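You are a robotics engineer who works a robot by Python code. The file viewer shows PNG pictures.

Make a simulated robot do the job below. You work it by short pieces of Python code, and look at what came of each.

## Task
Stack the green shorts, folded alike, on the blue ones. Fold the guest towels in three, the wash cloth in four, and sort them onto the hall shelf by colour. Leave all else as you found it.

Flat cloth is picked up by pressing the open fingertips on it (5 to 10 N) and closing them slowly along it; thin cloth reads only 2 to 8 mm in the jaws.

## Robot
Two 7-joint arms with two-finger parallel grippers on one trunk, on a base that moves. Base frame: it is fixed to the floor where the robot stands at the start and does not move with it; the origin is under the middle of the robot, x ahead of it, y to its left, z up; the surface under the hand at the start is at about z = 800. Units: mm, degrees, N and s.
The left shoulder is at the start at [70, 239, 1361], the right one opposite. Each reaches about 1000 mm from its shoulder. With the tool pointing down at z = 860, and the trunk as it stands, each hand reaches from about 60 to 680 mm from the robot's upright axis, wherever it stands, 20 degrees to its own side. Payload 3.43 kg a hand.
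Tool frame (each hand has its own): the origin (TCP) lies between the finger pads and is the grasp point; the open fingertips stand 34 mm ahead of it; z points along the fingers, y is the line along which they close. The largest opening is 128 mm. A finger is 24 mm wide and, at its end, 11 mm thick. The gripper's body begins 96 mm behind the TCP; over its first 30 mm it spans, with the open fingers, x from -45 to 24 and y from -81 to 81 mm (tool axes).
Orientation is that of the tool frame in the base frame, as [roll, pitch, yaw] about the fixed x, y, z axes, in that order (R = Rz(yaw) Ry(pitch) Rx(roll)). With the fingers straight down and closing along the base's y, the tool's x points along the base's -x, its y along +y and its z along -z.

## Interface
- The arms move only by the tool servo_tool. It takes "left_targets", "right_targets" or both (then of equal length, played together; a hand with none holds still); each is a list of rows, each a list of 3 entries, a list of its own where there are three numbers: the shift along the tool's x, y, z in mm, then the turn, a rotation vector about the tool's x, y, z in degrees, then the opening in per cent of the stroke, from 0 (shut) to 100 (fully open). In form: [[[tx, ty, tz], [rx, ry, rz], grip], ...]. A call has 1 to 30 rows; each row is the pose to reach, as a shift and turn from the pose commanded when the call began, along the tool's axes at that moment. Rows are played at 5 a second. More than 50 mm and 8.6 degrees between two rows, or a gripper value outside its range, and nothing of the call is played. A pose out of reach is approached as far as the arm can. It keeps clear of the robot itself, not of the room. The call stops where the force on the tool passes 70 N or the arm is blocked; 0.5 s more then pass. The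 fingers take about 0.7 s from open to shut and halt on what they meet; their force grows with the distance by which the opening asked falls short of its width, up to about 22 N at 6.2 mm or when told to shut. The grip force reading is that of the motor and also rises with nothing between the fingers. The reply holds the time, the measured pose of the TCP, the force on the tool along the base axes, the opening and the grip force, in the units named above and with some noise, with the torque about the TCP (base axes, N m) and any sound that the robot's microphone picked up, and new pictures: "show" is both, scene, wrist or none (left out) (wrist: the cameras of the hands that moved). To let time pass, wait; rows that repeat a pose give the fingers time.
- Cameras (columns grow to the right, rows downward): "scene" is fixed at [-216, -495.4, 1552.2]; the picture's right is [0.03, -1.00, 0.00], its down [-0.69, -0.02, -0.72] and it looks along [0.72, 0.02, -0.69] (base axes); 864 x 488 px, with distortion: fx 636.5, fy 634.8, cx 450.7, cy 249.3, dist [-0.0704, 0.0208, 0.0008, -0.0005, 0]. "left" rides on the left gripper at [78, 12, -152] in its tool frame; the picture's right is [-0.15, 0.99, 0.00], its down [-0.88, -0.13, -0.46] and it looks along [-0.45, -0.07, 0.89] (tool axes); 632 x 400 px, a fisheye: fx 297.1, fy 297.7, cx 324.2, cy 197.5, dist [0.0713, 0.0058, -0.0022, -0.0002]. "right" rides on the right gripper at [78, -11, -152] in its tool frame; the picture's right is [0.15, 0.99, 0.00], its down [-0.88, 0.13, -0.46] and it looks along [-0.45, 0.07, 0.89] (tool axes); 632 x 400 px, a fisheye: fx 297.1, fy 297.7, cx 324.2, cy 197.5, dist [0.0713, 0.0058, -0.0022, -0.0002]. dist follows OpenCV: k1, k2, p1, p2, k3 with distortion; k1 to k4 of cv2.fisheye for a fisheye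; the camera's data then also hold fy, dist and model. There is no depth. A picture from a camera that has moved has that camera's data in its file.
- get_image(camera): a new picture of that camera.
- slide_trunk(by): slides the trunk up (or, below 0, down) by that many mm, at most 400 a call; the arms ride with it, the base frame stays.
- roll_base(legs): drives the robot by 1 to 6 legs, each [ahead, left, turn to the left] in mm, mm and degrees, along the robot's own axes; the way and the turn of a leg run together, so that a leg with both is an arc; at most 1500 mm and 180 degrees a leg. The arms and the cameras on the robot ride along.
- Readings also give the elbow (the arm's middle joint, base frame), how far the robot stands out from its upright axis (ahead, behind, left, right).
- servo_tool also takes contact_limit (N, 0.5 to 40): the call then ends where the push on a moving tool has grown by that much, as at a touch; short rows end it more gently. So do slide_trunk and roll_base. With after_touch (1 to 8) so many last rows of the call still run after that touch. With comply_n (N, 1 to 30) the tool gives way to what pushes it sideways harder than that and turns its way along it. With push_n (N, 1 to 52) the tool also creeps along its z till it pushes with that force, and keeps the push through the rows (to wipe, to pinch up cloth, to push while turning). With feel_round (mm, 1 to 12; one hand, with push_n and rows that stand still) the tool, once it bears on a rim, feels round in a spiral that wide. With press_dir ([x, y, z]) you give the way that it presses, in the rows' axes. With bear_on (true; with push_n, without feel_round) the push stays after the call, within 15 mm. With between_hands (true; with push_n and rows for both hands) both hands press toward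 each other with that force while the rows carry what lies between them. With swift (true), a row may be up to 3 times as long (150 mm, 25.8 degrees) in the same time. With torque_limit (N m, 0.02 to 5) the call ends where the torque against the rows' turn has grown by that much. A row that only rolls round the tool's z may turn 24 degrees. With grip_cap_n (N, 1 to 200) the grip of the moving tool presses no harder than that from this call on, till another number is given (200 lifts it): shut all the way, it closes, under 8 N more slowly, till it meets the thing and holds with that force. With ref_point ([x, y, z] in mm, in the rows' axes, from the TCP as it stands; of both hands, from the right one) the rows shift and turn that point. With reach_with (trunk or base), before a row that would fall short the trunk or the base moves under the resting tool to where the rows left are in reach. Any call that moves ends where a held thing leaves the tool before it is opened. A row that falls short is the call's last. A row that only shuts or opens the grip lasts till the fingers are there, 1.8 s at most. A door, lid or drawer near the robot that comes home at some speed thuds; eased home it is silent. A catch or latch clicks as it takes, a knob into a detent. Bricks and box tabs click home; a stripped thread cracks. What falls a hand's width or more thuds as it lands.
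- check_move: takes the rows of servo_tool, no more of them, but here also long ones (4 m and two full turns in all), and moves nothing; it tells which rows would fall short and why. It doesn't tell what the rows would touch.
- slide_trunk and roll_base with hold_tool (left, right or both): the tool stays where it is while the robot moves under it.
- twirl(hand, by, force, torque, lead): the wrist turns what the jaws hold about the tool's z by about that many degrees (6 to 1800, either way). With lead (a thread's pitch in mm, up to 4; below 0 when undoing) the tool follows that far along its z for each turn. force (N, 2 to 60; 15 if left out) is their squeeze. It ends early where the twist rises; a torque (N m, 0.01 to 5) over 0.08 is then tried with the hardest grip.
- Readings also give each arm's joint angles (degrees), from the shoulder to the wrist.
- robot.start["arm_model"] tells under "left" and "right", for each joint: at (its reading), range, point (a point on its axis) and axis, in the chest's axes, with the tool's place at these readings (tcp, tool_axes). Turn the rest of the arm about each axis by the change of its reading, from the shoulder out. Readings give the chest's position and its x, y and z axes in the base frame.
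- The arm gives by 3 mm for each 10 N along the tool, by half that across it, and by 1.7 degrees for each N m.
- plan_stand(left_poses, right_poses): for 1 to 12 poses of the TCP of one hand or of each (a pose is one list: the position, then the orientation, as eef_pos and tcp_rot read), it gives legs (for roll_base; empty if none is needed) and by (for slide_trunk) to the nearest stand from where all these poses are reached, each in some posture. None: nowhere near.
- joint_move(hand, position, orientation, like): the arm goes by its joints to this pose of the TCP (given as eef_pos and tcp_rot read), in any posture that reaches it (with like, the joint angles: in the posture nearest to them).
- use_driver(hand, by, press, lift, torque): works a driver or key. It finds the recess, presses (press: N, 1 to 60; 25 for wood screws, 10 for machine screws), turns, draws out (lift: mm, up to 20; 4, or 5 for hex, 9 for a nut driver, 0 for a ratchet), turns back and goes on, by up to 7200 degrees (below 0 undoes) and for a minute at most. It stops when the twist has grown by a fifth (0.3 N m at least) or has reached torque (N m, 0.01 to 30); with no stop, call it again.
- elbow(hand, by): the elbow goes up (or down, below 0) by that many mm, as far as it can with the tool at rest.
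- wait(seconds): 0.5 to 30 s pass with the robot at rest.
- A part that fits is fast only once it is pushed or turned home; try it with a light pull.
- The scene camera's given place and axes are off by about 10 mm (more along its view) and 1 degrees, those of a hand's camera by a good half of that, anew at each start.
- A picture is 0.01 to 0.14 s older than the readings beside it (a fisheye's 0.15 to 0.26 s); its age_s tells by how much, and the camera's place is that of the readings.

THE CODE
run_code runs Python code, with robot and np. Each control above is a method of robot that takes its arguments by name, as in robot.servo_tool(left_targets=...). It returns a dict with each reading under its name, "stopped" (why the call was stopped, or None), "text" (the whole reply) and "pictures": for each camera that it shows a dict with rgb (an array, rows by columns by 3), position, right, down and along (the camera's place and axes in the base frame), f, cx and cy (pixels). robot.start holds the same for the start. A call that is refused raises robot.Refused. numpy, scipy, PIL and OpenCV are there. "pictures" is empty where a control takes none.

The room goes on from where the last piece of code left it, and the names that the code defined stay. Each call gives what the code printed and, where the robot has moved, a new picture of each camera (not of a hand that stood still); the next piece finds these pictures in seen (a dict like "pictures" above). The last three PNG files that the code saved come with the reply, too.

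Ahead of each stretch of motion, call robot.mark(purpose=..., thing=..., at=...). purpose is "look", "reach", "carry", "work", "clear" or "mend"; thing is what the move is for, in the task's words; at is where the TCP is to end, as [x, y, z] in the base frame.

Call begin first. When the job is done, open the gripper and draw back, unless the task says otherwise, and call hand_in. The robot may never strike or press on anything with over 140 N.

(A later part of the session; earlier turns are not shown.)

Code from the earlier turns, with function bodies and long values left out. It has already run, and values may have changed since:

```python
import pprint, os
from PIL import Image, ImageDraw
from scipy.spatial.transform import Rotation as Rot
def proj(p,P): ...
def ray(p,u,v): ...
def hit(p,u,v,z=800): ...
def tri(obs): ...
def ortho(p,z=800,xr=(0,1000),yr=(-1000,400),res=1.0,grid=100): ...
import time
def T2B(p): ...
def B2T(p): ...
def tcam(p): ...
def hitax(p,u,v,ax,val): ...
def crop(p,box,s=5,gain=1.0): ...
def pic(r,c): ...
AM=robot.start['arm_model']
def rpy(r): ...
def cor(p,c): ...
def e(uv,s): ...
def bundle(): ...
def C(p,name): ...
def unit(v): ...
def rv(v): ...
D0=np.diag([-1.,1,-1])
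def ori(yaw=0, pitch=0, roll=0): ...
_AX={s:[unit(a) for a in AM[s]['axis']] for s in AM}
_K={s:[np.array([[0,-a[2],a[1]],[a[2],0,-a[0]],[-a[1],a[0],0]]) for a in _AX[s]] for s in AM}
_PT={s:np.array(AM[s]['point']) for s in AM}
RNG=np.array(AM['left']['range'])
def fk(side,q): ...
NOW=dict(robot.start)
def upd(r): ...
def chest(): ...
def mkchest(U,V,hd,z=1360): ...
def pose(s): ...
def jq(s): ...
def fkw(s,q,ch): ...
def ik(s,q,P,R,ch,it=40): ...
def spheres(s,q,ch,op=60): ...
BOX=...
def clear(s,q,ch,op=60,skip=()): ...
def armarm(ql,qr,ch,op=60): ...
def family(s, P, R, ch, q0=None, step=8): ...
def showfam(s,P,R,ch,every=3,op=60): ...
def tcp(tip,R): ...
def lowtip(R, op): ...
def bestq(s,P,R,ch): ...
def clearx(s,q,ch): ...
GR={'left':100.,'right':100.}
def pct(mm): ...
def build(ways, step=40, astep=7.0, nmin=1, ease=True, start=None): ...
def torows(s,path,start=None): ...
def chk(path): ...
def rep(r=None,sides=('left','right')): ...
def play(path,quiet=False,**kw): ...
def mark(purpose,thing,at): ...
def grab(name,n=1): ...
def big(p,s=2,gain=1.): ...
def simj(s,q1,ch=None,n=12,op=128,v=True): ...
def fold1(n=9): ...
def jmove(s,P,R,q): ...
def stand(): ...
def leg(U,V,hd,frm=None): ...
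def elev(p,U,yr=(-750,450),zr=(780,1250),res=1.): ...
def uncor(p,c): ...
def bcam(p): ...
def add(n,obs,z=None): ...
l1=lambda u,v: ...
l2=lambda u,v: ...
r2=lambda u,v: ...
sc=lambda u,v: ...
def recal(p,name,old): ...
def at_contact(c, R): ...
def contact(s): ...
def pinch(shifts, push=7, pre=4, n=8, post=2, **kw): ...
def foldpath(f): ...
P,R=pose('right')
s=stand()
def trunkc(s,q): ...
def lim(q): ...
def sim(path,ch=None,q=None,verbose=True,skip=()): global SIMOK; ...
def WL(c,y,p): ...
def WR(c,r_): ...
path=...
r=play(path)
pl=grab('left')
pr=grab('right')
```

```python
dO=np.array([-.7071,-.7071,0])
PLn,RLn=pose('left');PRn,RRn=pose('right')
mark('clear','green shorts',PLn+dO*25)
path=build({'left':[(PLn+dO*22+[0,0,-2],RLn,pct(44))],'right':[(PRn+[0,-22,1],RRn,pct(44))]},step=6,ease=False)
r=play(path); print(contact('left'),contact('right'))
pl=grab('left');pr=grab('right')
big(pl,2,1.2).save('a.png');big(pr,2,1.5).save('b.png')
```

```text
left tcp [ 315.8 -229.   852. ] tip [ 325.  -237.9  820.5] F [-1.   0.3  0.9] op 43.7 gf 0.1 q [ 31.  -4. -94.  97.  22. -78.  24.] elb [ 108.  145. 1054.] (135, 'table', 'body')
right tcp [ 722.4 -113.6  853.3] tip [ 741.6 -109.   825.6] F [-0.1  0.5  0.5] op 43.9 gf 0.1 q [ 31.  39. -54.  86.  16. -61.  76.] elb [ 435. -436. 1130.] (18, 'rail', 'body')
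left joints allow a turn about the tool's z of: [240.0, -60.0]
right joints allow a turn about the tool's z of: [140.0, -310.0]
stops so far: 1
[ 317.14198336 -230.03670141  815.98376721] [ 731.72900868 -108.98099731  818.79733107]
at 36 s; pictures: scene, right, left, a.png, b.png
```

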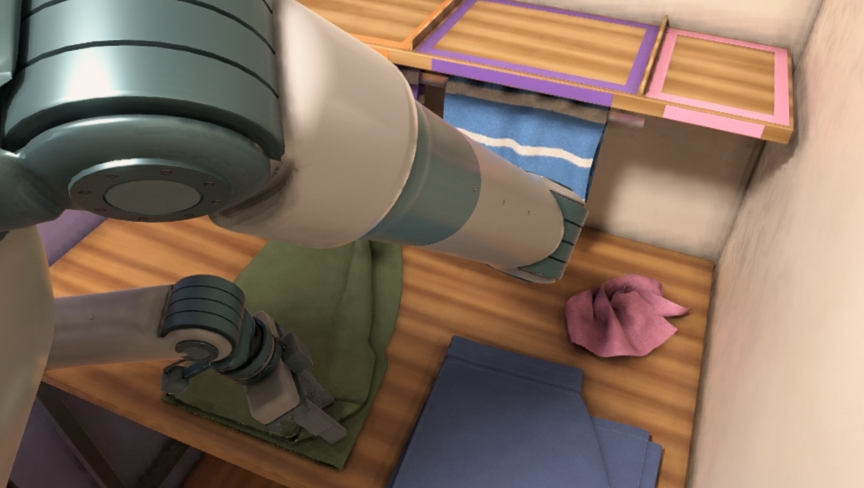

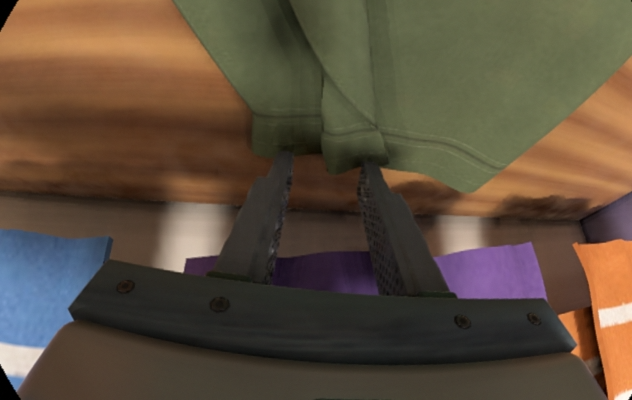

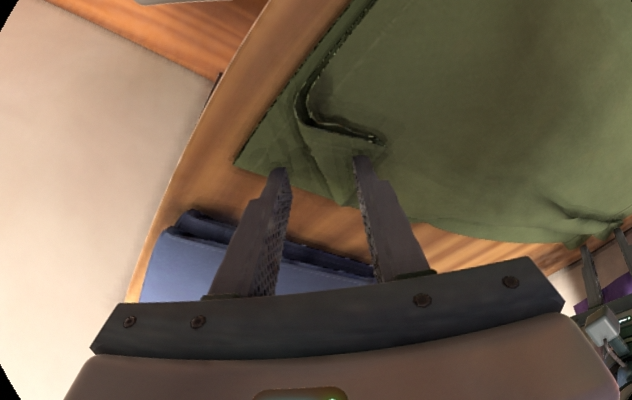

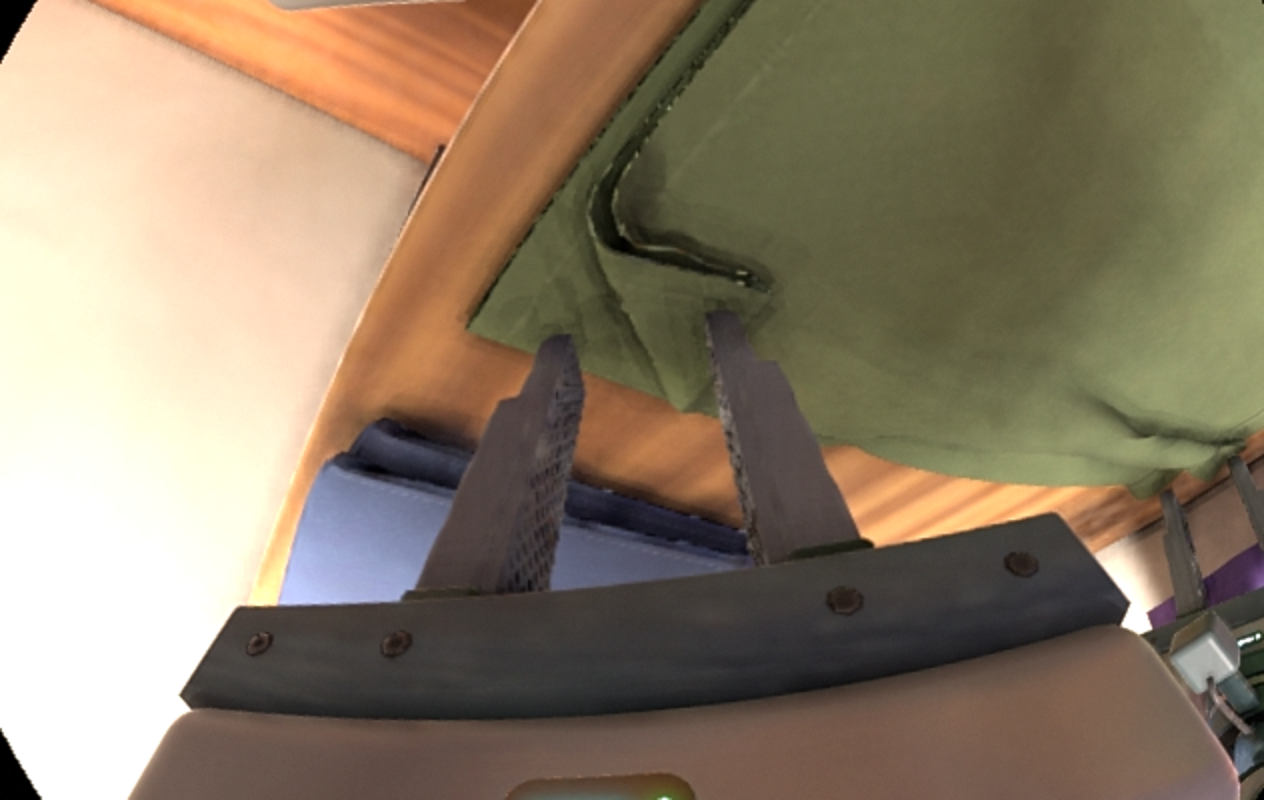

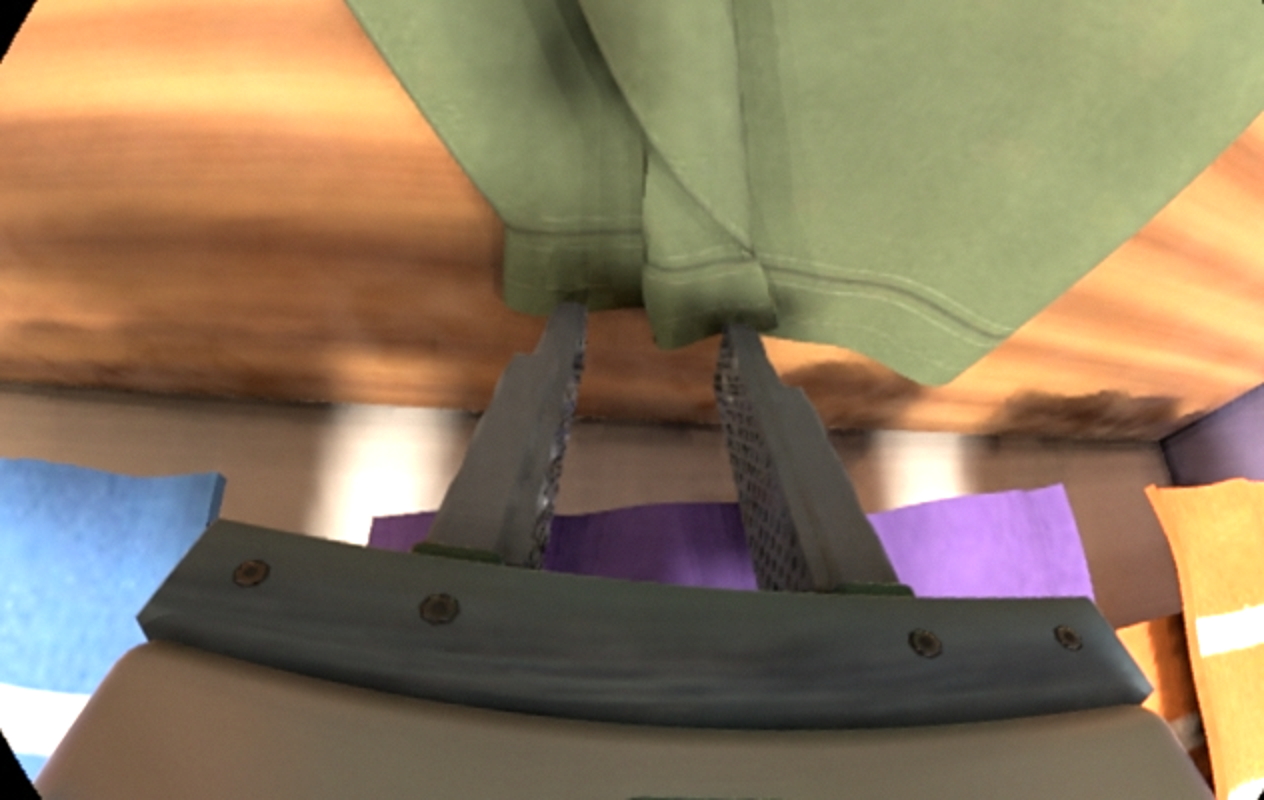

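```python
RLs=ori(-45,22);RRs=ori(0,35)
cl=contact('left')*[1,1,0];cr=contact('right')*[1,1,0]
mark('work','green shorts',at_contact(cl+dO*70+[0,0,810],RLs))
path=build({'left':[(at_contact(cl+[0,0,818],RLs),RLs,pct(90)),(at_contact(cl+[0,0,809],RLs),RLs,pct(90))],
            'right':[(at_contact(cr+[2,0,820],RRs),RRs,pct(84)),(at_contact(cr+[2,0,812],RRs),RRs,pct(84))]},step=4,astep=3,ease=False)
r=play(path); print(contact('left'),contact('right'))
path=build({'left':[(at_contact(cl+dO*75+[0,0,809],RLs),RLs,pct(60))],'right':[(at_contact(cr+[2,-72,812],RRs),RRs,pct(60))]},step=12,ease=False)
sim(path)
if abs(NOW['left_force'][2])<2.5 and abs(NOW['right_force'][2])<2.5:
    r=play(path); print(contact('left'),contact('right'))
pl=grab('left');pr=grab('right')
big(pl,2,1.2).save('a.png');big(pr,2,1.5).save('b.png')
```

```text
left tcp [ 315.9 -226.3  846.4] tip [ 324.8 -235.2  814.8] F [ 0.1 -0.3  0.1] op 90.0 gf 0.1 q [ 30.  -4. -94.  96.  23. -77.  23.] elb [ 109.  139. 1052.] (127, 'table', 'body')
right tcp [ 721.9 -109.8  848.4] tip [ 741.5 -109.4  820.7] F [-1.1 -1.   0.2] op 84.2 gf 0.0 q [ 33.  36. -56.  83.  12. -68.  78.] elb [ 442. -408. 1125.] (22, 'rail', 'body')
left joints allow a turn about the tool's z of: [240.0, -70.0]
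right joints allow a turn about the tool's z of: [130.0, -310.0]
stops so far: 1
[ 316.91026966 -227.34077774  810.3725796 ] [ 731.70707075 -109.40591688  813.71910134]
 sim left 7 rows err 0 clear (124, 'table', 'body', 5) trunk 26 lim 15 q [ 25.  -8. -98.  96.  16. -80.  28.] elb [  85.   97. 1037.]
 sim right 7 rows err 0 clear (16, 'rail', 'body', 4) trunk 202 lim 47 q [ 29.  43. -54.  86.  15. -65.  78.] elb [ 433. -463. 1141.]
 arms (154, 'body', 'fore', 0)
left tcp [ 263.1 -283.4  846.2] tip [ 272.1 -292.3  814.7] F [-1.  -0.4 -0.6] op 60.2 gf 0.1 q [  26.   -8. -100.   97.   17.  -80.   30.] elb [  95.  101. 1040.] (126, 'table', 'body')
right tcp [ 724.  -181.7  846.6] tip [ 743.5 -181.8  818.7] F [-0.3 -0.7  0. ] op 60.1 gf 0.4 q [ 29.  43. -54.  87.  14. -66.  78.] elb [ 431. -465. 1140.] (19, 'rail', 'body')
left joints allow a turn about the tool's z of: [90.0, 0.0]
right joints allow a turn about the tool's z of: [140.0, -310.0]
stops so far: 1
[ 264.2746993  -284.40677077  810.17776202] [ 733.71819025 -181.7631511   811.86595568]
at 40 s; pictures: scene, right, left, a.png, b.png
```

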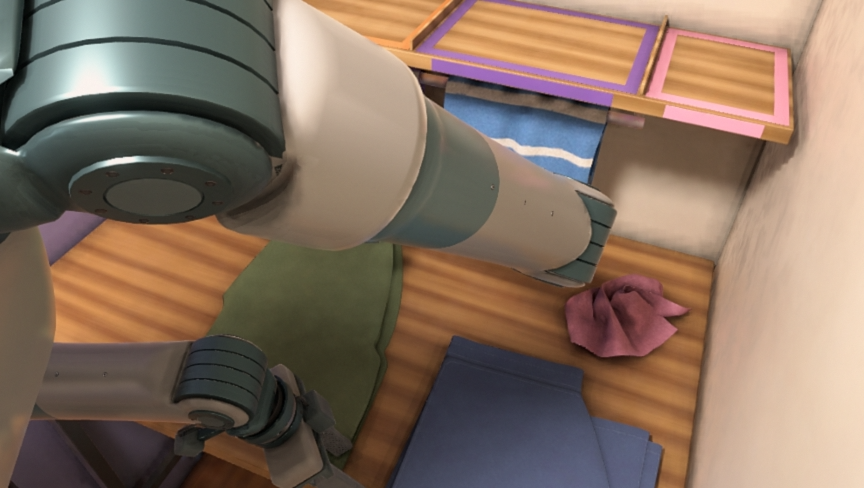

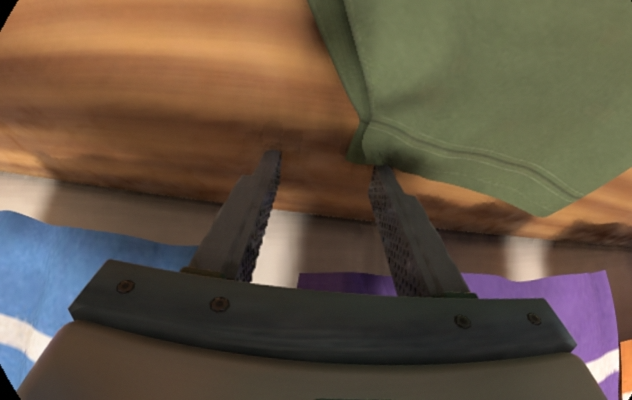

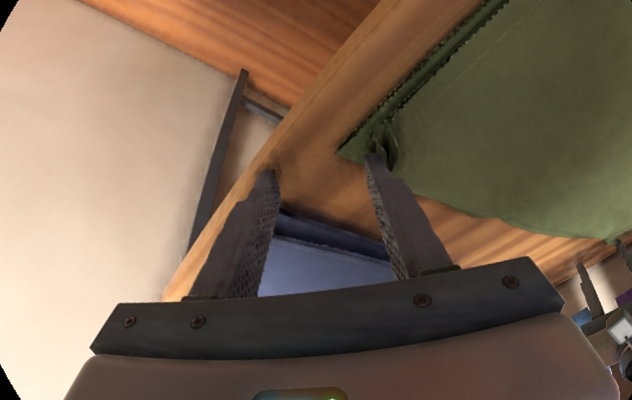

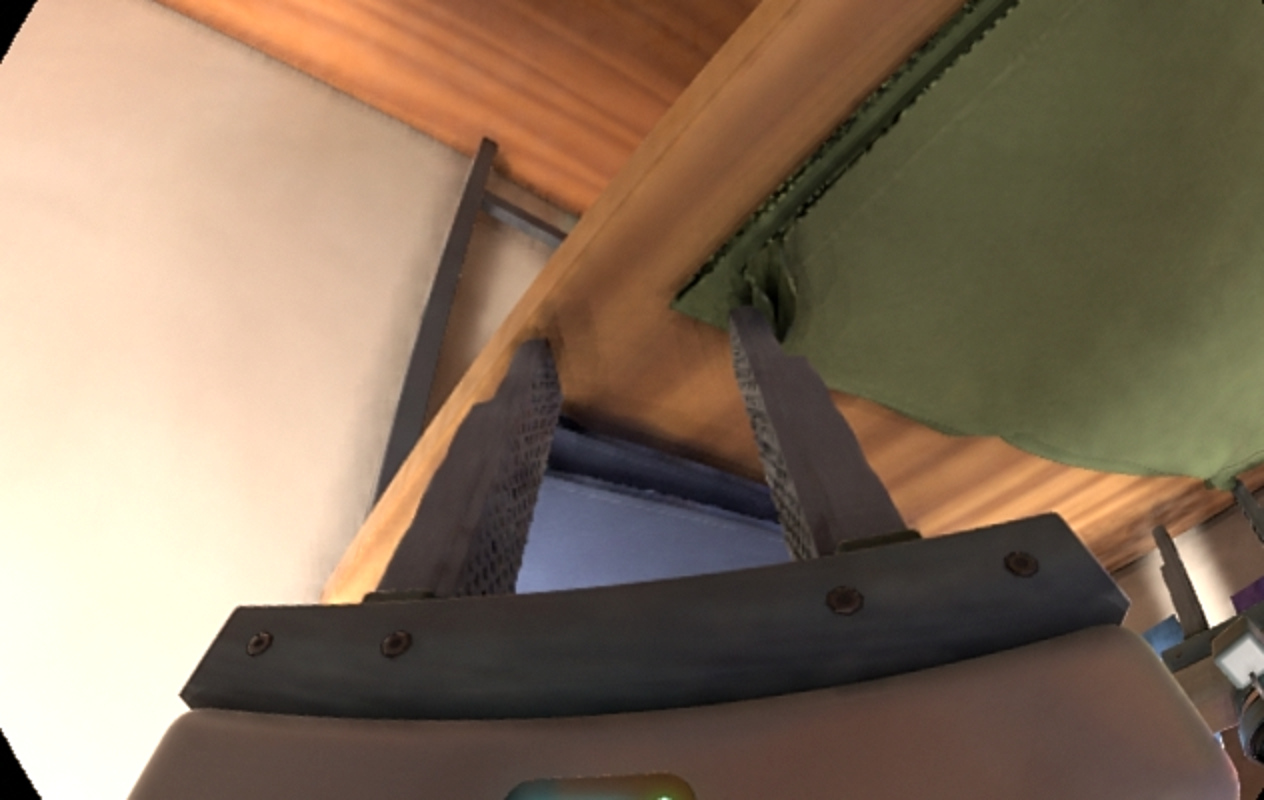

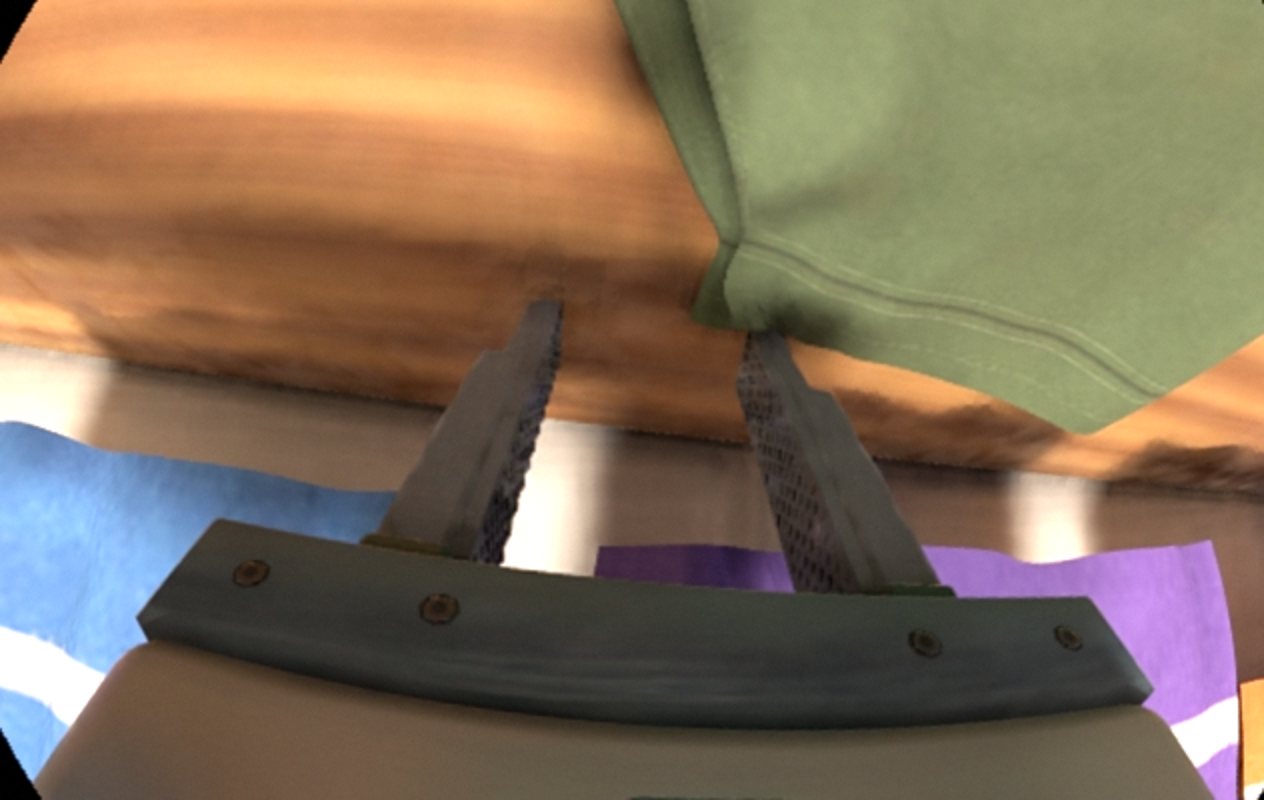

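```python
cl=contact('left');cr=contact('right')
Rl=ori(-55,22)
path=build({'left':[(at_contact(cl+dO*10+[0,0,-1],RLs),RLs,pct(30)),(at_contact(cl+dO*10+[4,4,20],RLs),RLs,pct(34)),(at_contact([400,-120,900],Rl),Rl,pct(60))],
            'right':[(at_contact(cr+[0,-10,2],RRs),RRs,pct(60)),(at_contact(cr+[-25,-10,20],RRs),RRs,pct(60)),(at_contact([610,-200,900],ori(0,25)),ori(0,25),pct(60))]},step=25)
path={s:[(P,R,g) for P,R,g in p] for s,p in path.items()}
pre=build({'left':[(at_contact(cl+dO*10+[0,0,-1],RLs),RLs,pct(30))],'right':[(at_contact(cr+[0,-10,2],RRs),RRs,pct(60))]},step=4,ease=False)
GRs=dict(GR); GR['left']=pct(30)
post=build({'left':[(at_contact(cl+dO*10+[4,4,22],RLs),RLs,pct(34)),(at_contact([400,-120,900],Rl),Rl,pct(60))],
            'right':[(at_contact(cr+[-25,-10,20],RRs),RRs,pct(60)),(at_contact([610,-200,900],ori(0,25)),ori(0,25),pct(60))]},step=30,start={s:pre[s][-1][:2] for s in pre})
GR.update(GRs)
path={s:pre[s]+post[s] for s in pre}
sim(path)
if SIMOK['trunk']>10 and SIMOK['lim']>5 and SIMOK['clear']>10 and SIMOK['arms']>40:
    mark('clear','green shorts',path['left'][-1][0]); r=play(path)
    pl=grab('left');pr=grab('right')
    ortho(pl,806,xr=(200,850),yr=(-700,150)).save('a.png');ortho(pr,806,xr=(200,850),yr=(-700,150)).save('b.png')
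import shutil; print(shutil.which('gcc'),os.cpu_count())
```

```text
sim left 15 rows err 0 clear (51, 'lwall', 'elbow', 14) trunk 22 lim 14 q [ 46.   2. -85. 100.  44. -77.   6.] elb [ 163.  235. 1124.]
 sim right 15 rows err 0 clear (16, 'rail', 'body', 0) trunk 214 lim 29 q [ 26.  52. -51. 115.  27. -85.  82.] elb [ 427. -528. 1177.]
 arms (69, 'body', 'cam', 12)
left tcp [ 398.7 -116.2  933.5] tip [ 406.2 -126.8  902. ] F [ 0.3  0.2 -0.1] op 60.4 gf 0.1 q [ 49.   3. -88. 101.  46. -74.   9.] elb [ 172.  248. 1136.] (39, 'lwall', 'elbow')
right tcp [ 607.1 -197.8  936.9] tip [ 621.5 -197.9  906.1] F [-0.2  0.2  0.3] op 60.1 gf 0.1 q [ 26.  52. -51. 116.  27. -86.  82.] elb [ 427. -526. 1180.] (77, 'shelf', 'wrist')
left joints allow a turn about the tool's z of: [250.0, -130.0]
right joints allow a turn about the tool's z of: [170.0, -300.0]
stops so far: 1
None 2
at 44 s; pictures: scene, right, left, a.png, b.png
```

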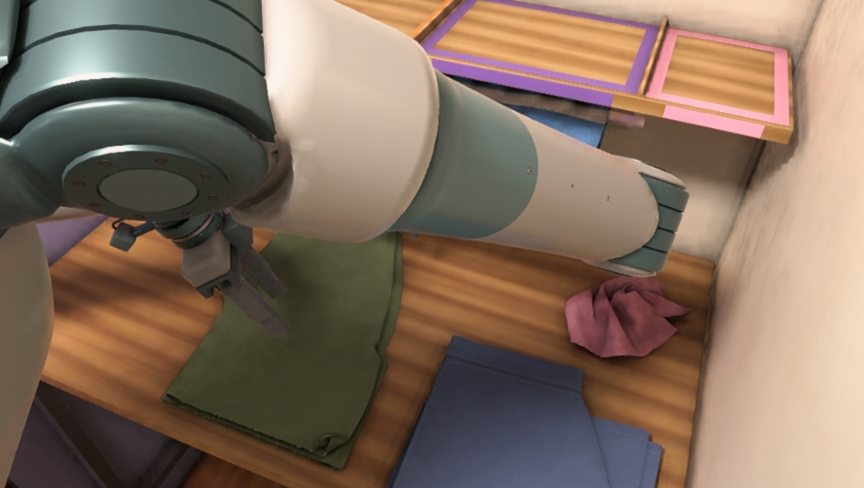

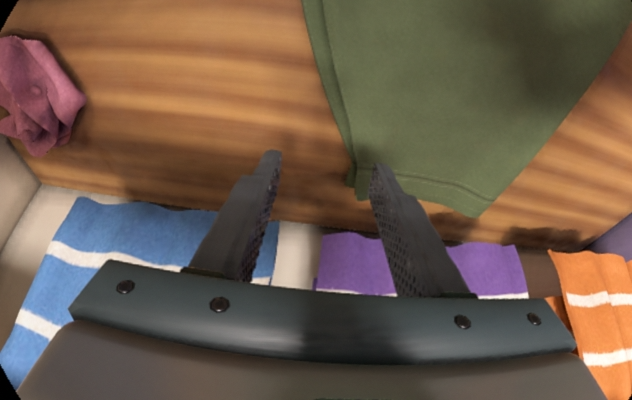

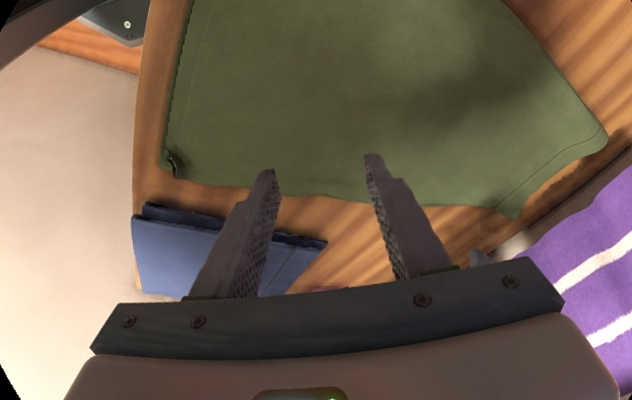

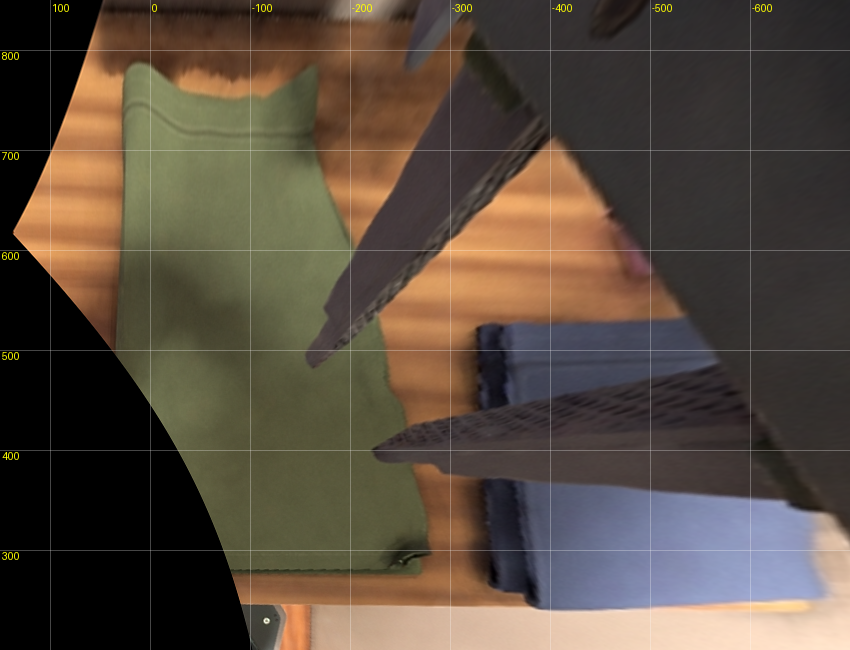

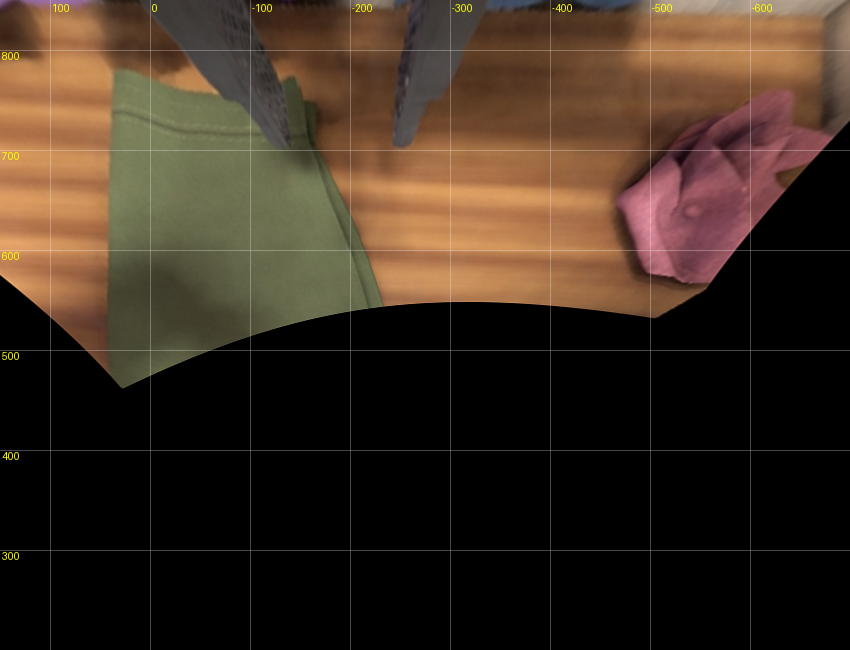

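```python
ps=grab('scene',2); PLa,PRa,PSa=pl,pr,ps
crop(pl,(110,170,360,320),6,1.5).save('a.png')
a=ortho(pl,821,xr=(200,600),yr=(-700,-250),res=.6,grid=50);b=ortho(ps,821,xr=(200,600),yr=(-700,-250),res=.6,grid=50)
im=Image.new('RGB',(a.width*2,a.height));im.paste(a,(0,0));im.paste(b,(a.width,0));im.save('b.png')
ortho(ps,806,xr=(200,800),yr=(-350,150),res=.6,grid=50).save('c.png')
```

```text
at 44 s; pictures: a.png, b.png, c.png
```

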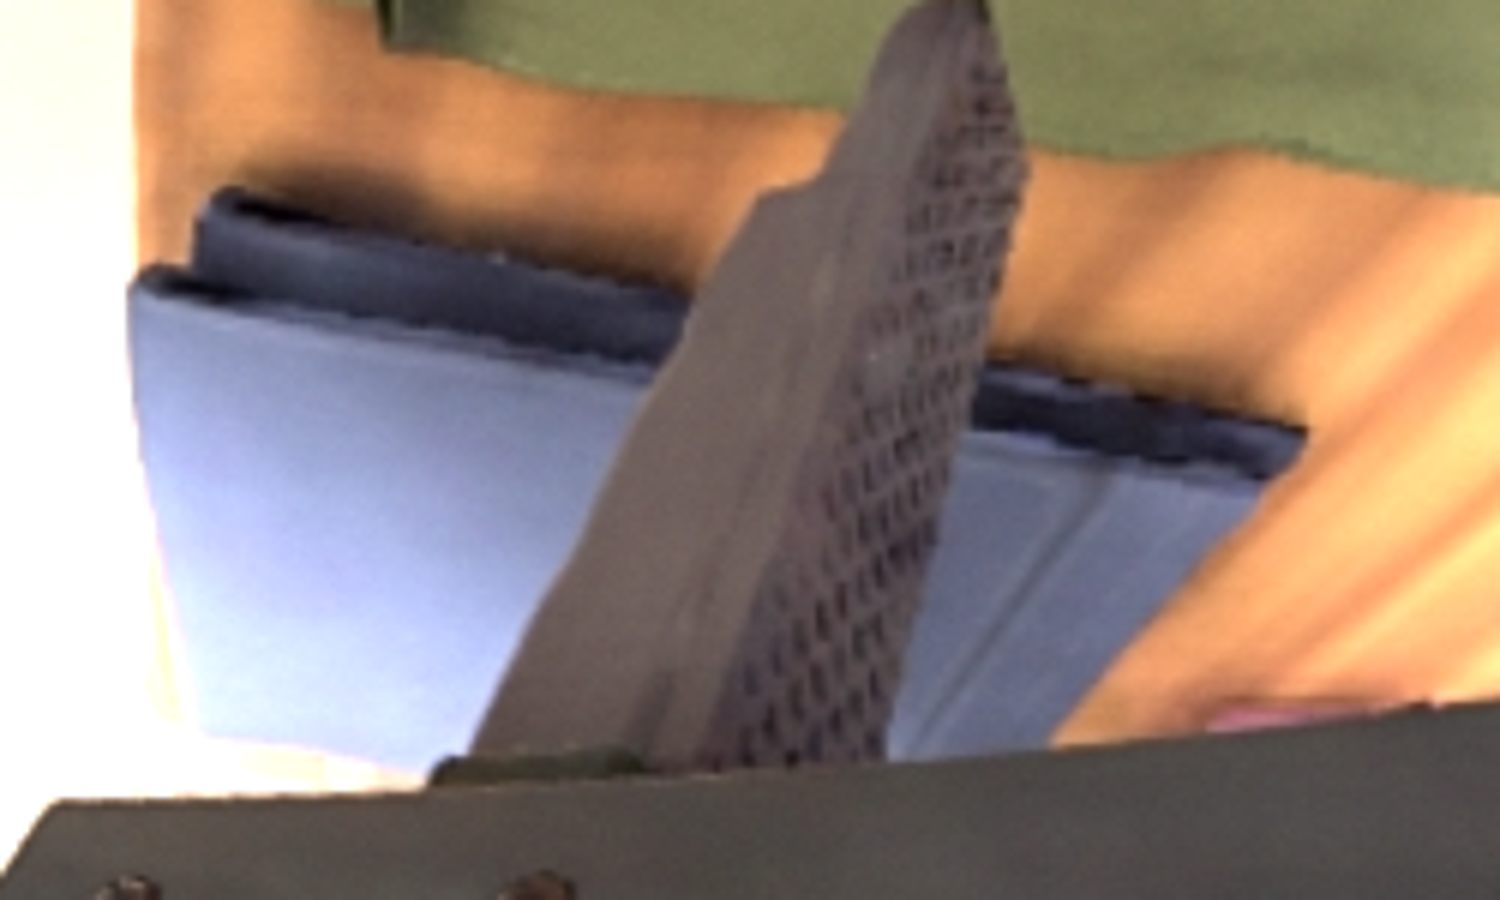

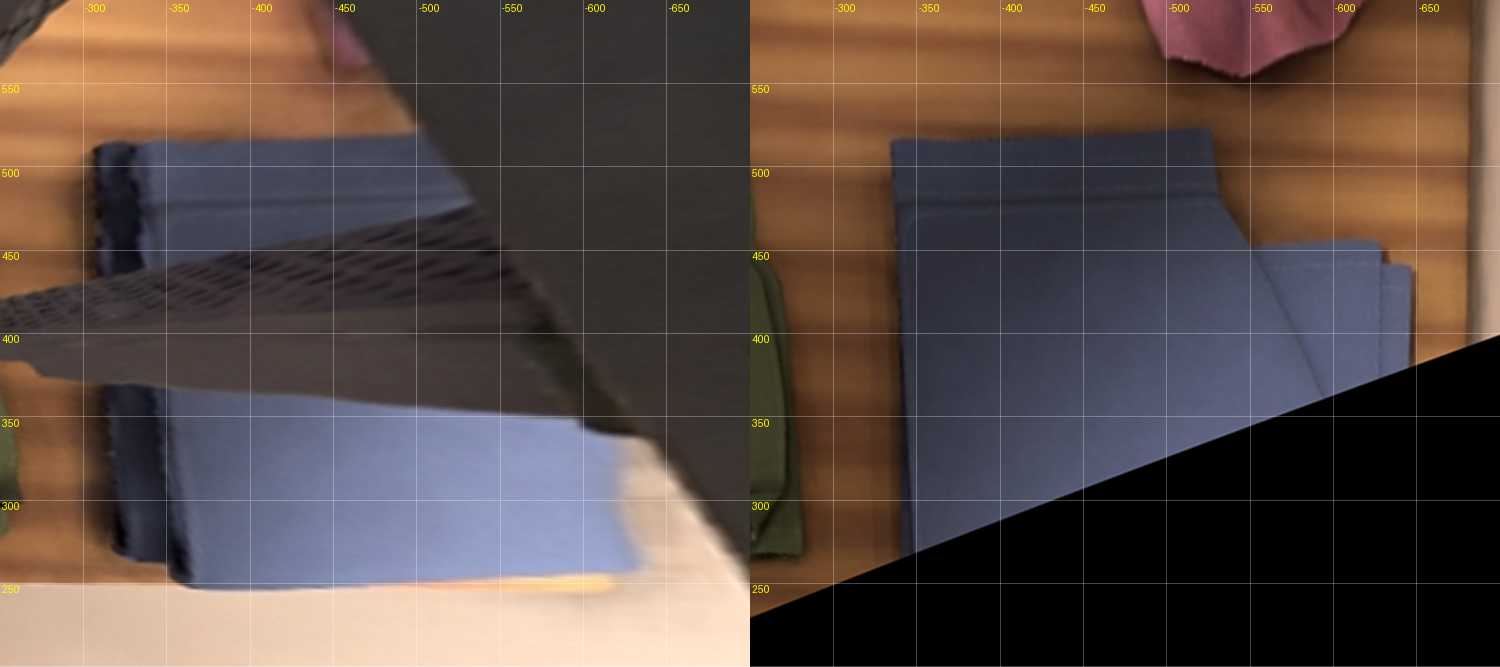

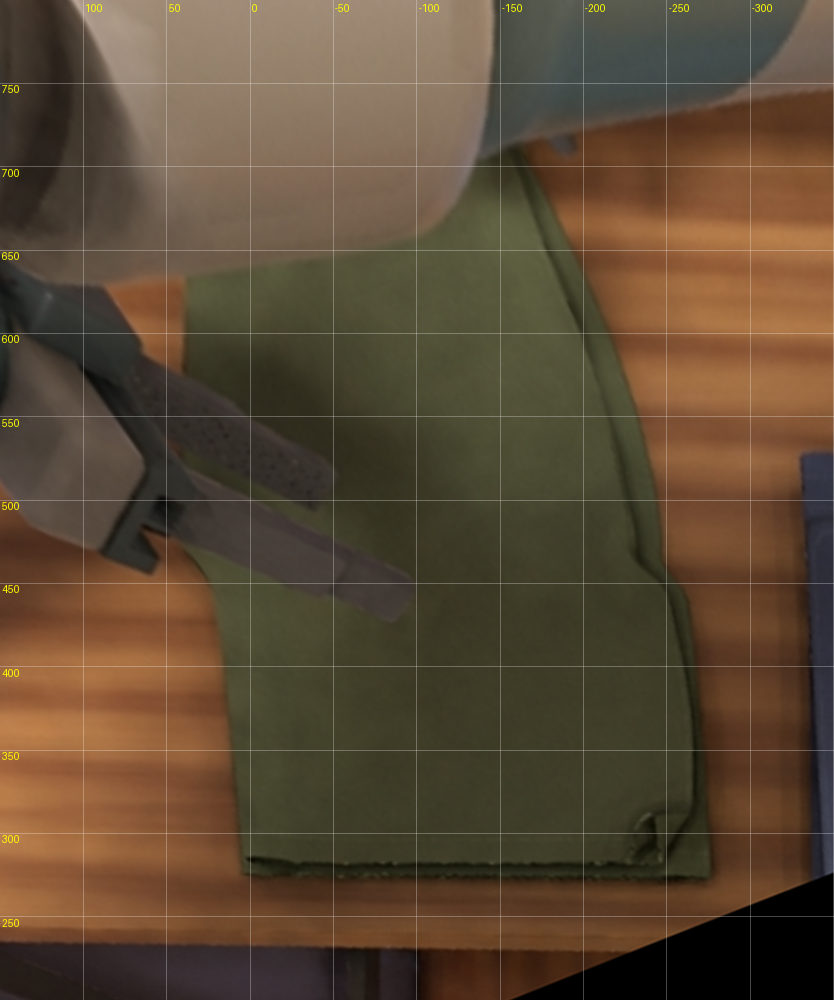

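```python
lib3=r'''
def bori(yaw,pitch,roll,B,tilt=0):
    f=lambda a:np.broadcast_to(np.asarray(a,float),(B,))
    R=Rot.from_euler('ZYX',np.stack([f(yaw),-f(pitch),f(roll)],1),degrees=True).as_matrix()@D0
    return R
def bv(B,*a): return np.stack([np.broadcast_to(np.asarray(x,float),(B,)) for x in a],1)
def bfk(s,q,cP,cR):
    B=len(q); m=AM[s]; R=cR.copy(); t=cP.copy(); pts=np.zeros((B,7,3));axs=np.zeros((B,7,3))
    for i in range(7):
        p=_PT[s][i]; pts[:,i]=R@p+t; axs[:,i]=R@_AX[s][i]
        a=np.radians(q[:,i]-m['at'][i]);K=_K[s][i]
        Ri=np.eye(3)+np.sin(a)[:,None,None]*K+(1-np.cos(a))[:,None,None]*(K@K)
        t=t+np.einsum('bij,bj->bi',R,p-Ri@p);R=R@Ri
    return pts,axs,R@np.array(m['tcp'])+t,R@np.array(m['tool_axes']).T
def blog(M):
    v=.5*np.stack([M[:,2,1]-M[:,1,2],M[:,0,2]-M[:,2,0],M[:,1,0]-M[:,0,1]],1); sn=np.linalg.norm(v,axis=1); c=(np.trace(M,axis1=1,axis2=2)-1)/2
    return v*(np.arctan2(sn,c)/np.maximum(sn,1e-9))[:,None]
def bexp(v): return Rot.from_rotvec(v).as_matrix()
def bik(s,q,P,R,cP,cR,it=3,w=None):
    for _ in range(it):
        p,a,t,Rt=bfk(s,q,cP,cR); er=np.concatenate([P-t,250*blog(R@Rt.transpose(0,2,1))],1)
        J=np.concatenate([np.cross(a,t[:,None]-p),250*a],2).transpose(0,2,1)
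        if w is not None: J=J*w
        n=np.linalg.norm(er,axis=1); er=er*np.minimum(1,90/np.maximum(n,1e-9))[:,None]
        q=q+np.degrees(np.einsum('bji,bj->bi',J,np.linalg.solve(J@J.transpose(0,2,1)+300*np.eye(6),er[...,None])[...,0]))
    return q
_F1=np.linspace(0,1,5);_F2=np.array([.3,.55,.8])
_TL=lambda s,op:np.array([[0,0,-180],[-10,-45,-125],[-10,45,-125],[-10,-45,-150],[-10,45,-150],[84,12 if s=='left' else -11,-163],[0,op/2+8,-105],[0,-op/2-8,-105],[0,op/2+4,-40],[0,-op/2-4,-40]],float)
_RAD=np.array([65]*4+[82]+[55]*3+[60,42,36,36,36,36,28,16,16,12,12.])
def bsph(s,p,t,R,op=50):
    return np.concatenate([p[:,1:2]+(p[:,3:4]-p[:,1:2])*_F1[None,:,None],p[:,3:4]+(p[:,5:6]-p[:,3:4])*_F2[None,:,None],p[:,5:6],t[:,None]+np.einsum('bij,kj->bki',R,_TL(s,op))],1)
class BS:
    NEED=dict(arm=45,hand=12,trunk=25,lim=10,arms=25,reach=12)
    def __init__(S,B,v=False,q=None,st=None):
        S.B=B;S.v=v;S.q={s:np.tile(q[s] if q else jq(s),(B,1)).astype(float) for s in('left','right')}; S.cost=np.zeros(B); S.m={k:np.full(B,1e3) for k in S.NEED}; S.skip=()
        s=st if st is not None else (*stand(),NOW['chest position'][2]); S.setb(*s); S.T={}; S.sync()
    def setb(S,U,V,hd,z):
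        S.st=bv(S.B,U,V,hd,z); S.cR=Rot.from_euler('z',S.st[:,2:3],degrees=True).as_matrix(); S.cP=S.st[:,[0,1,3]]+S.cR@[9,0,0]
    def sync(S):
        for s in S.q: S.T[s]=bfk(s,S.q[s],S.cP,S.cR)[2:]
    def base(S,U,V,hd,z,n=2,tag='base'):
        a=S.st.copy();b=bv(S.B,U,V,hd,z)
        for k in range(1,n+1): S.setb(*(a+(b-a)*k/n).T); S.sync(); S.check(tag if k==n else None)
    def set(S,s,P,R,j3,j7=None):
        B=S.B; q=np.tile([25,20,0,95,0,-75,0.],(B,1)); q[:,2]=j3
        if j7 is not None: q[:,6]=j7
        w=np.ones(7);w[2]=0
        S.q[s]=bik(s,q,P,R,S.cP,S.cR,22,w); S.T[s]=(P,R)
    def go(S,n=4,tag='',**T):
        A={s:S.T[s] for s in T}; W={s:blog(T[s][1]@A[s][1].transpose(0,2,1)) for s in T}
        for k in range(1,n+1):
            for s in T:
                P=A[s][0]+(T[s][0]-A[s][0])*k/n; R=bexp(W[s]*k/n)@A[s][1]
                S.q[s]=bik(s,S.q[s],P,R,S.cP,S.cR,3); S.T[s]=(P,R)
            S.check(tag if k==n else None)
    def check(S,tag=None):
        sp={};m={k:np.full(S.B,1e3) for k in S.NEED};out=[]
        for s in S.q:
            q=S.q[s];p,a,t,R=bfk(s,q,S.cP,S.cR); x=sp[s]=bsph(s,p,t,R); mm={}
            d=np.full(x.shape[:2],1e3)
            for n,(lo,hi) in BOX.items():
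                if n in S.skip: continue
                v=np.maximum(np.array(lo)-x,x-np.array(hi)); dd=np.linalg.norm(np.maximum(v,0),axis=2)+np.minimum(v.max(2),0)-_RAD
                if n in('table','rail'): dd[:,-2:]=1e3
                d=np.minimum(d,dd)
            d[:,8]+=20
            mm['arm']=d[:,:9].min(1); mm['hand']=d[:,9:].min(1)
            rel=x[:,2:]-S.cP[:,None]; mm['trunk']=np.where(rel[...,2]<-120,np.hypot(rel[...,0],rel[...,1])-_RAD[2:]-125,np.linalg.norm(rel,axis=2)-_RAD[2:]-170).min(1)
            lm=np.minimum(q-RNG[:,0],RNG[:,1]-q); lm[:,3]=np.minimum(lm[:,3],(q[:,3]-15)*.7); lm[:,1]=np.minimum(lm[:,1],85-q[:,1]); mm['lim']=lm.min(1)
            mm['reach']=15-np.linalg.norm(t-S.T[s][0],axis=1)-100*np.linalg.norm(blog(R@S.T[s][1].transpose(0,2,1)),axis=1)
            for k in mm: m[k]=np.minimum(m[k],mm[k])
            out.append('%s q%s e%s a%d h%d t%d l%d'%(s[0],q[0].round().astype(int),p[0,3].round().astype(int),mm['arm'][0],mm['hand'][0],mm['trunk'][0],mm['lim'][0]))
        m['arms']=(np.linalg.norm(sp['left'][:,2:,None]-sp['right'][:,None,2:],axis=3)-_RAD[2:,None]-_RAD[None,2:]).min((1,2))
        for k in m: S.m[k]=np.minimum(S.m[k],m[k])
        if S.v and tag is not None: print('%-7s'%tag,' | '.join(out),'aa%d'%m['arms'][0],'r%d'%m['reach'][0])
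    def score(S):
        sc={'arm':30,'hand':15,'trunk':25,'lim':6,'arms':25,'reach':5}
        return sum(np.logaddexp(0,3*(S.NEED[k]-S.m[k])/sc[k]) for k in sc if k!='reach')+np.maximum(0,12-S.m['reach'])*.5+S.cost
def cem(plan,spec,B=160,iters=14,seed=0,**kw):
    rng=np.random.default_rng(seed); ks=list(spec); lo=np.array([spec[k][0] for k in ks],float);hi=np.array([spec[k][1] for k in ks],float)
    mu=np.full(len(ks),.5); Cv=np.eye(len(ks))*.3**2; best=(1e9,mu)
    for it in range(iters):
        X=np.clip(rng.multivariate_normal(mu,Cv,B),0,1); X[0]=best[1]; X[1]=mu
        S=BS(B,**kw); plan(dict(zip(ks,(lo+X*(hi-lo)).T)),S); sc=np.nan_to_num(S.score(),nan=1e9); o=np.argsort(sc); El=X[o[:B//6]]
        if sc[o[0]]<best[0]: best=(sc[o[0]],X[o[0]].copy())
        d=El-mu; Cv=.55*(d.T@d/len(El))+.45*Cv*.9+1e-5*np.eye(len(ks)); mu=El.mean(0)
    p=dict(zip(ks,(lo+best[1]*(hi-lo)).round()))
    print('score',round(best[0],2),{k:int(v) for k,v in p.items()})
    S=BS(1,True,**kw); plan({k:np.array([v]) for k,v in p.items()},S); print({k:round(v[0]) for k,v in S.m.items()})
    return p
def btip(B,c,R): return (bv(B,*c)-34*R[:,:,2],R)
def btilt(R,a):  # turn about table V so that fingers point ahead by a degrees
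    B=len(R); return Rot.from_euler('y',-np.broadcast_to(np.asarray(a,float),(B,))[:,None],degrees=True).as_matrix()@R
'''
exec(lib3)
def planS(p,S):
    B=S.B
    S.setb(p['UA'],p['VA'],p['hA'],p['z'])
    RL=bori(-90,p['pl'],0,B);RR=bori(-90,p['pr'],0,B)
    S.set('left',*btip(B,(482,-5,808),RL),p['jl'],0);S.set('right',*btip(B,(482,-205,808),RR),p['jr'],130);S.check('pinch')
    S.go(5,'lift',left=btip(B,(482,-5+p['dv'],1085),btilt(RL,p['t1'])),right=btip(B,(482,-205+p['dv'],1085),btilt(RR,p['t1'])))
    S.base(p['UA']+p['dU'],p['VB'],p['hA'],p['z'])
    S.go(3,'over',left=btip(B,(500,-385,1075),btilt(RL,p['t1'])),right=btip(B,(509,-588,1075),btilt(RR,p['t1'])))
    S.go(6,'laid',left=btip(B,(272,-394,842),btilt(RL,p['t2'])),right=btip(B,(281,-597,842),btilt(RR,p['t2'])))
    S.cost+=(45-p['t2'])*.02
t0=time.time()
pS=cem(planS,dict(UA=(-250,-40),VA=(-200,0),hA=(-35,15),z=(1330,1455),pl=(0,35),pr=(0,30),jl=(-100,10),jr=(-80,40),dv=(-200,0),t1=(0,35),t2=(20,50),dU=(-100,0),VB=(-340,-150)),iters=18)
print(time.time()-t0)
```

```text
score 0.03 {'UA': -215, 'VA': -19, 'hA': -2, 'z': 1455, 'pl': 15, 'pr': 7, 'jl': -38, 'jr': -5, 'dv': -170, 't1': 34, 't2': 50, 'dU': -96, 'VB': -223}
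pinch   l q[ 44   0 -38  40  40 -72 -68] e[ 184  192 1165] a81 h126 t133 l17 | r q[ 41  -7  -5  40  -9 -83  98] e[ 156 -212 1157] a137 h129 t110 l15 aa67 r14
lift    l q[ 43  -4 -49  90  13 -88 -38] e[ 175  157 1161] a81 h159 t118 l19 | r q[  27    6    5  108    1 -101   85] e[  72 -315 1092] a253 h161 t125 l14 aa67 r14
base    l q[ 43  -4 -49  90  13 -88 -38] e[  79  -47 1161] a285 h255 t118 l19 | r q[  27    6    5  108    1 -101   85] e[ -24 -519 1092] a84 h80 t125 l14 aa67 r15
over    l q[ 53  -8 -46  62  18 -72 -46] e[ 121  -80 1223] a256 h142 t99 l14 | r q[ 40   6   3  80   0 -86  85] e[  55 -519 1154] a83 h71 t148 l28 aa71 r14
laid    l q[ 17  -1 -63  79 -27 -54 -19] e[ -87  -29 1052] a227 h120 t71 l21 | r q[ -6   5   8  98   6 -43  84] e[-257 -505 1029] a78 h62 t75 l28 aa71 r14
{'arm': 77, 'hand': 62, 'trunk': 71, 'lim': 14, 'arms': 68, 'reach': 15}
3.52242374420166
at 44 s; pictures: none, as the robot has not moved
```

```python
def bjoint(S,s,q1,n=4,tag='jm'):
    q0=S.q[s].copy()
    for k in range(1,n+1):
        S.q[s]=q0+(q1-q0)*k/n; S.sync(); S.check(tag if k==n else None)
def bhold(S,U,V,hd,z,n=5,tag='hold'):
    a=S.st.copy();b=bv(S.B,U,V,hd,z)
    for k in range(1,n+1):
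        S.setb(*(a+(b-a)*k/n).T)
        for s in S.q: S.q[s]=bik(s,S.q[s],*S.T[s],S.cP,S.cR,4)
        S.check(tag if k==n else None)
def bjm(S,s,P,R,j3,j7=None,tag='jm'):
    q0=S.q[s].copy(); S.set(s,P,R,j3,j7); q1=S.q[s]; S.q[s]=q0; bjoint(S,s,q1,tag=tag); S.T[s]=(P,R); S.check()
def planS(p,S):
    B=S.B
    RL=bori(-90,p['pl'],0,B);RR=bori(-90,p['pr'],0,B)
    bhold(S,p['UA'],p['VA'],p['hA'],1420)
    S.go(4,'L',left=btip(B,(482,-5,860),RL))
    bjm(S,'right',*btip(B,(482,-205,860),RR),p['jr'],130)
    S.go(1,'pinch',left=btip(B,(482,-5,808),RL),right=btip(B,(482,-205,808),RR))
    S.go(5,'lift',left=btip(B,(482,-5+p['dv'],1085),btilt(RL,p['t1'])),right=btip(B,(482,-205+p['dv'],1085),btilt(RR,p['t1'])))
    S.base(p['UA']+p['dU'],p['VB'],p['hA'],1420)
    S.go(3,'over',left=btip(B,(500,-385,1075),btilt(RL,p['t1'])),right=btip(B,(509,-588,1075),btilt(RR,p['t1'])))
    S.go(6,'laid',left=btip(B,(272,-394,842),btilt(RL,p['t2'])),right=btip(B,(281,-597,842),btilt(RR,p['t2'])))
    S.cost+=(45-p['t2'])*.02+np.maximum(0,-130-p['UA']-p['dU'])*.006+abs(p['VB']-p['VA'])*.001
pS=cem(planS,dict(UA=(-200,-40),VA=(-230,-60),hA=(-30,15),pl=(0,35),pr=(0,30),jr=(-60,40),dv=(-200,0),t1=(0,35),t2=(20,45),dU=(-80,0),VB=(-340,-150)),iters=22)
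```

```text
score 3.89 {'UA': -200, 'VA': -64, 'hA': 11, 'pl': 9, 'pr': 0, 'jr': -2, 'dv': -200, 't1': 35, 't2': 45, 'dU': 0, 'VB': -202}
hold    l q[ 53   4 -79  81  49 -69   9] e[ 170  249 1168] a36 h205 t149 l26 | r q[ 49  30 -57  74  35 -71  48] e[ 252 -409 1182] a89 h77 t177 l41 aa92 r14
L       l q[ 62  -2 -84  45  72 -70 -55] e[ 209  211 1224] a74 h125 t114 l20 | r q[ 49  30 -57  74  35 -71  48] e[ 252 -409 1182] a89 h77 t177 l41 aa92 r14
jm      l q[ 62  -2 -84  45  72 -70 -55] e[ 209  211 1224] a74 h125 t114 l20 | r q[  29    5   -2   78    6 -107  102] e[ 157 -271 1064] a118 h124 t123 l8 aa75 r15
pinch   l q[ 59  -8 -83  31  73 -65 -63] e[ 200  169 1207] a114 h129 t98 l10 | r q[ 28   5  -2  71   5 -99 102] e[ 151 -270 1060] a136 h131 t120 l16 aa75 r14
lift    l q[ 75 -10 -90  82  42 -76  -8] e[ 242  164 1311] a114 h162 t97 l13 | r q[  18   21   18  121   20 -108   94] e[ 100 -415 1055] a189 h162 t159 l6 aa75 r14
base    l q[ 75 -10 -90  82  42 -76  -8] e[ 242   26 1311] a252 h162 t97 l13 | r q[  18   21   18  121   20 -108   94] e[ 100 -553 1055] a51 h96 t159 l6 aa75 r15
over    l q[ 74 -16 -91  71  42 -72 -11] e[ 236  -24 1310] a252 h144 t78 l6 | r q[  19   24   21  113   22 -103   90] e[ 106 -573 1067] a30 h51 t169 l12 aa80 r14
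laid    l q[  48  -16 -118   84    3  -81   21] e[ 138  -35 1136] a234 h128 t81 l7 | r q[-27   4  32 117  31 -53  71] e[-234 -501 1028] a48 h43 t71 l26 aa79 r14
{'arm': 31, 'hand': 43, 'trunk': 72, 'lim': 7, 'arms': 67, 'reach': 15}
at 44 s; pictures: none, as the robot has not moved
```

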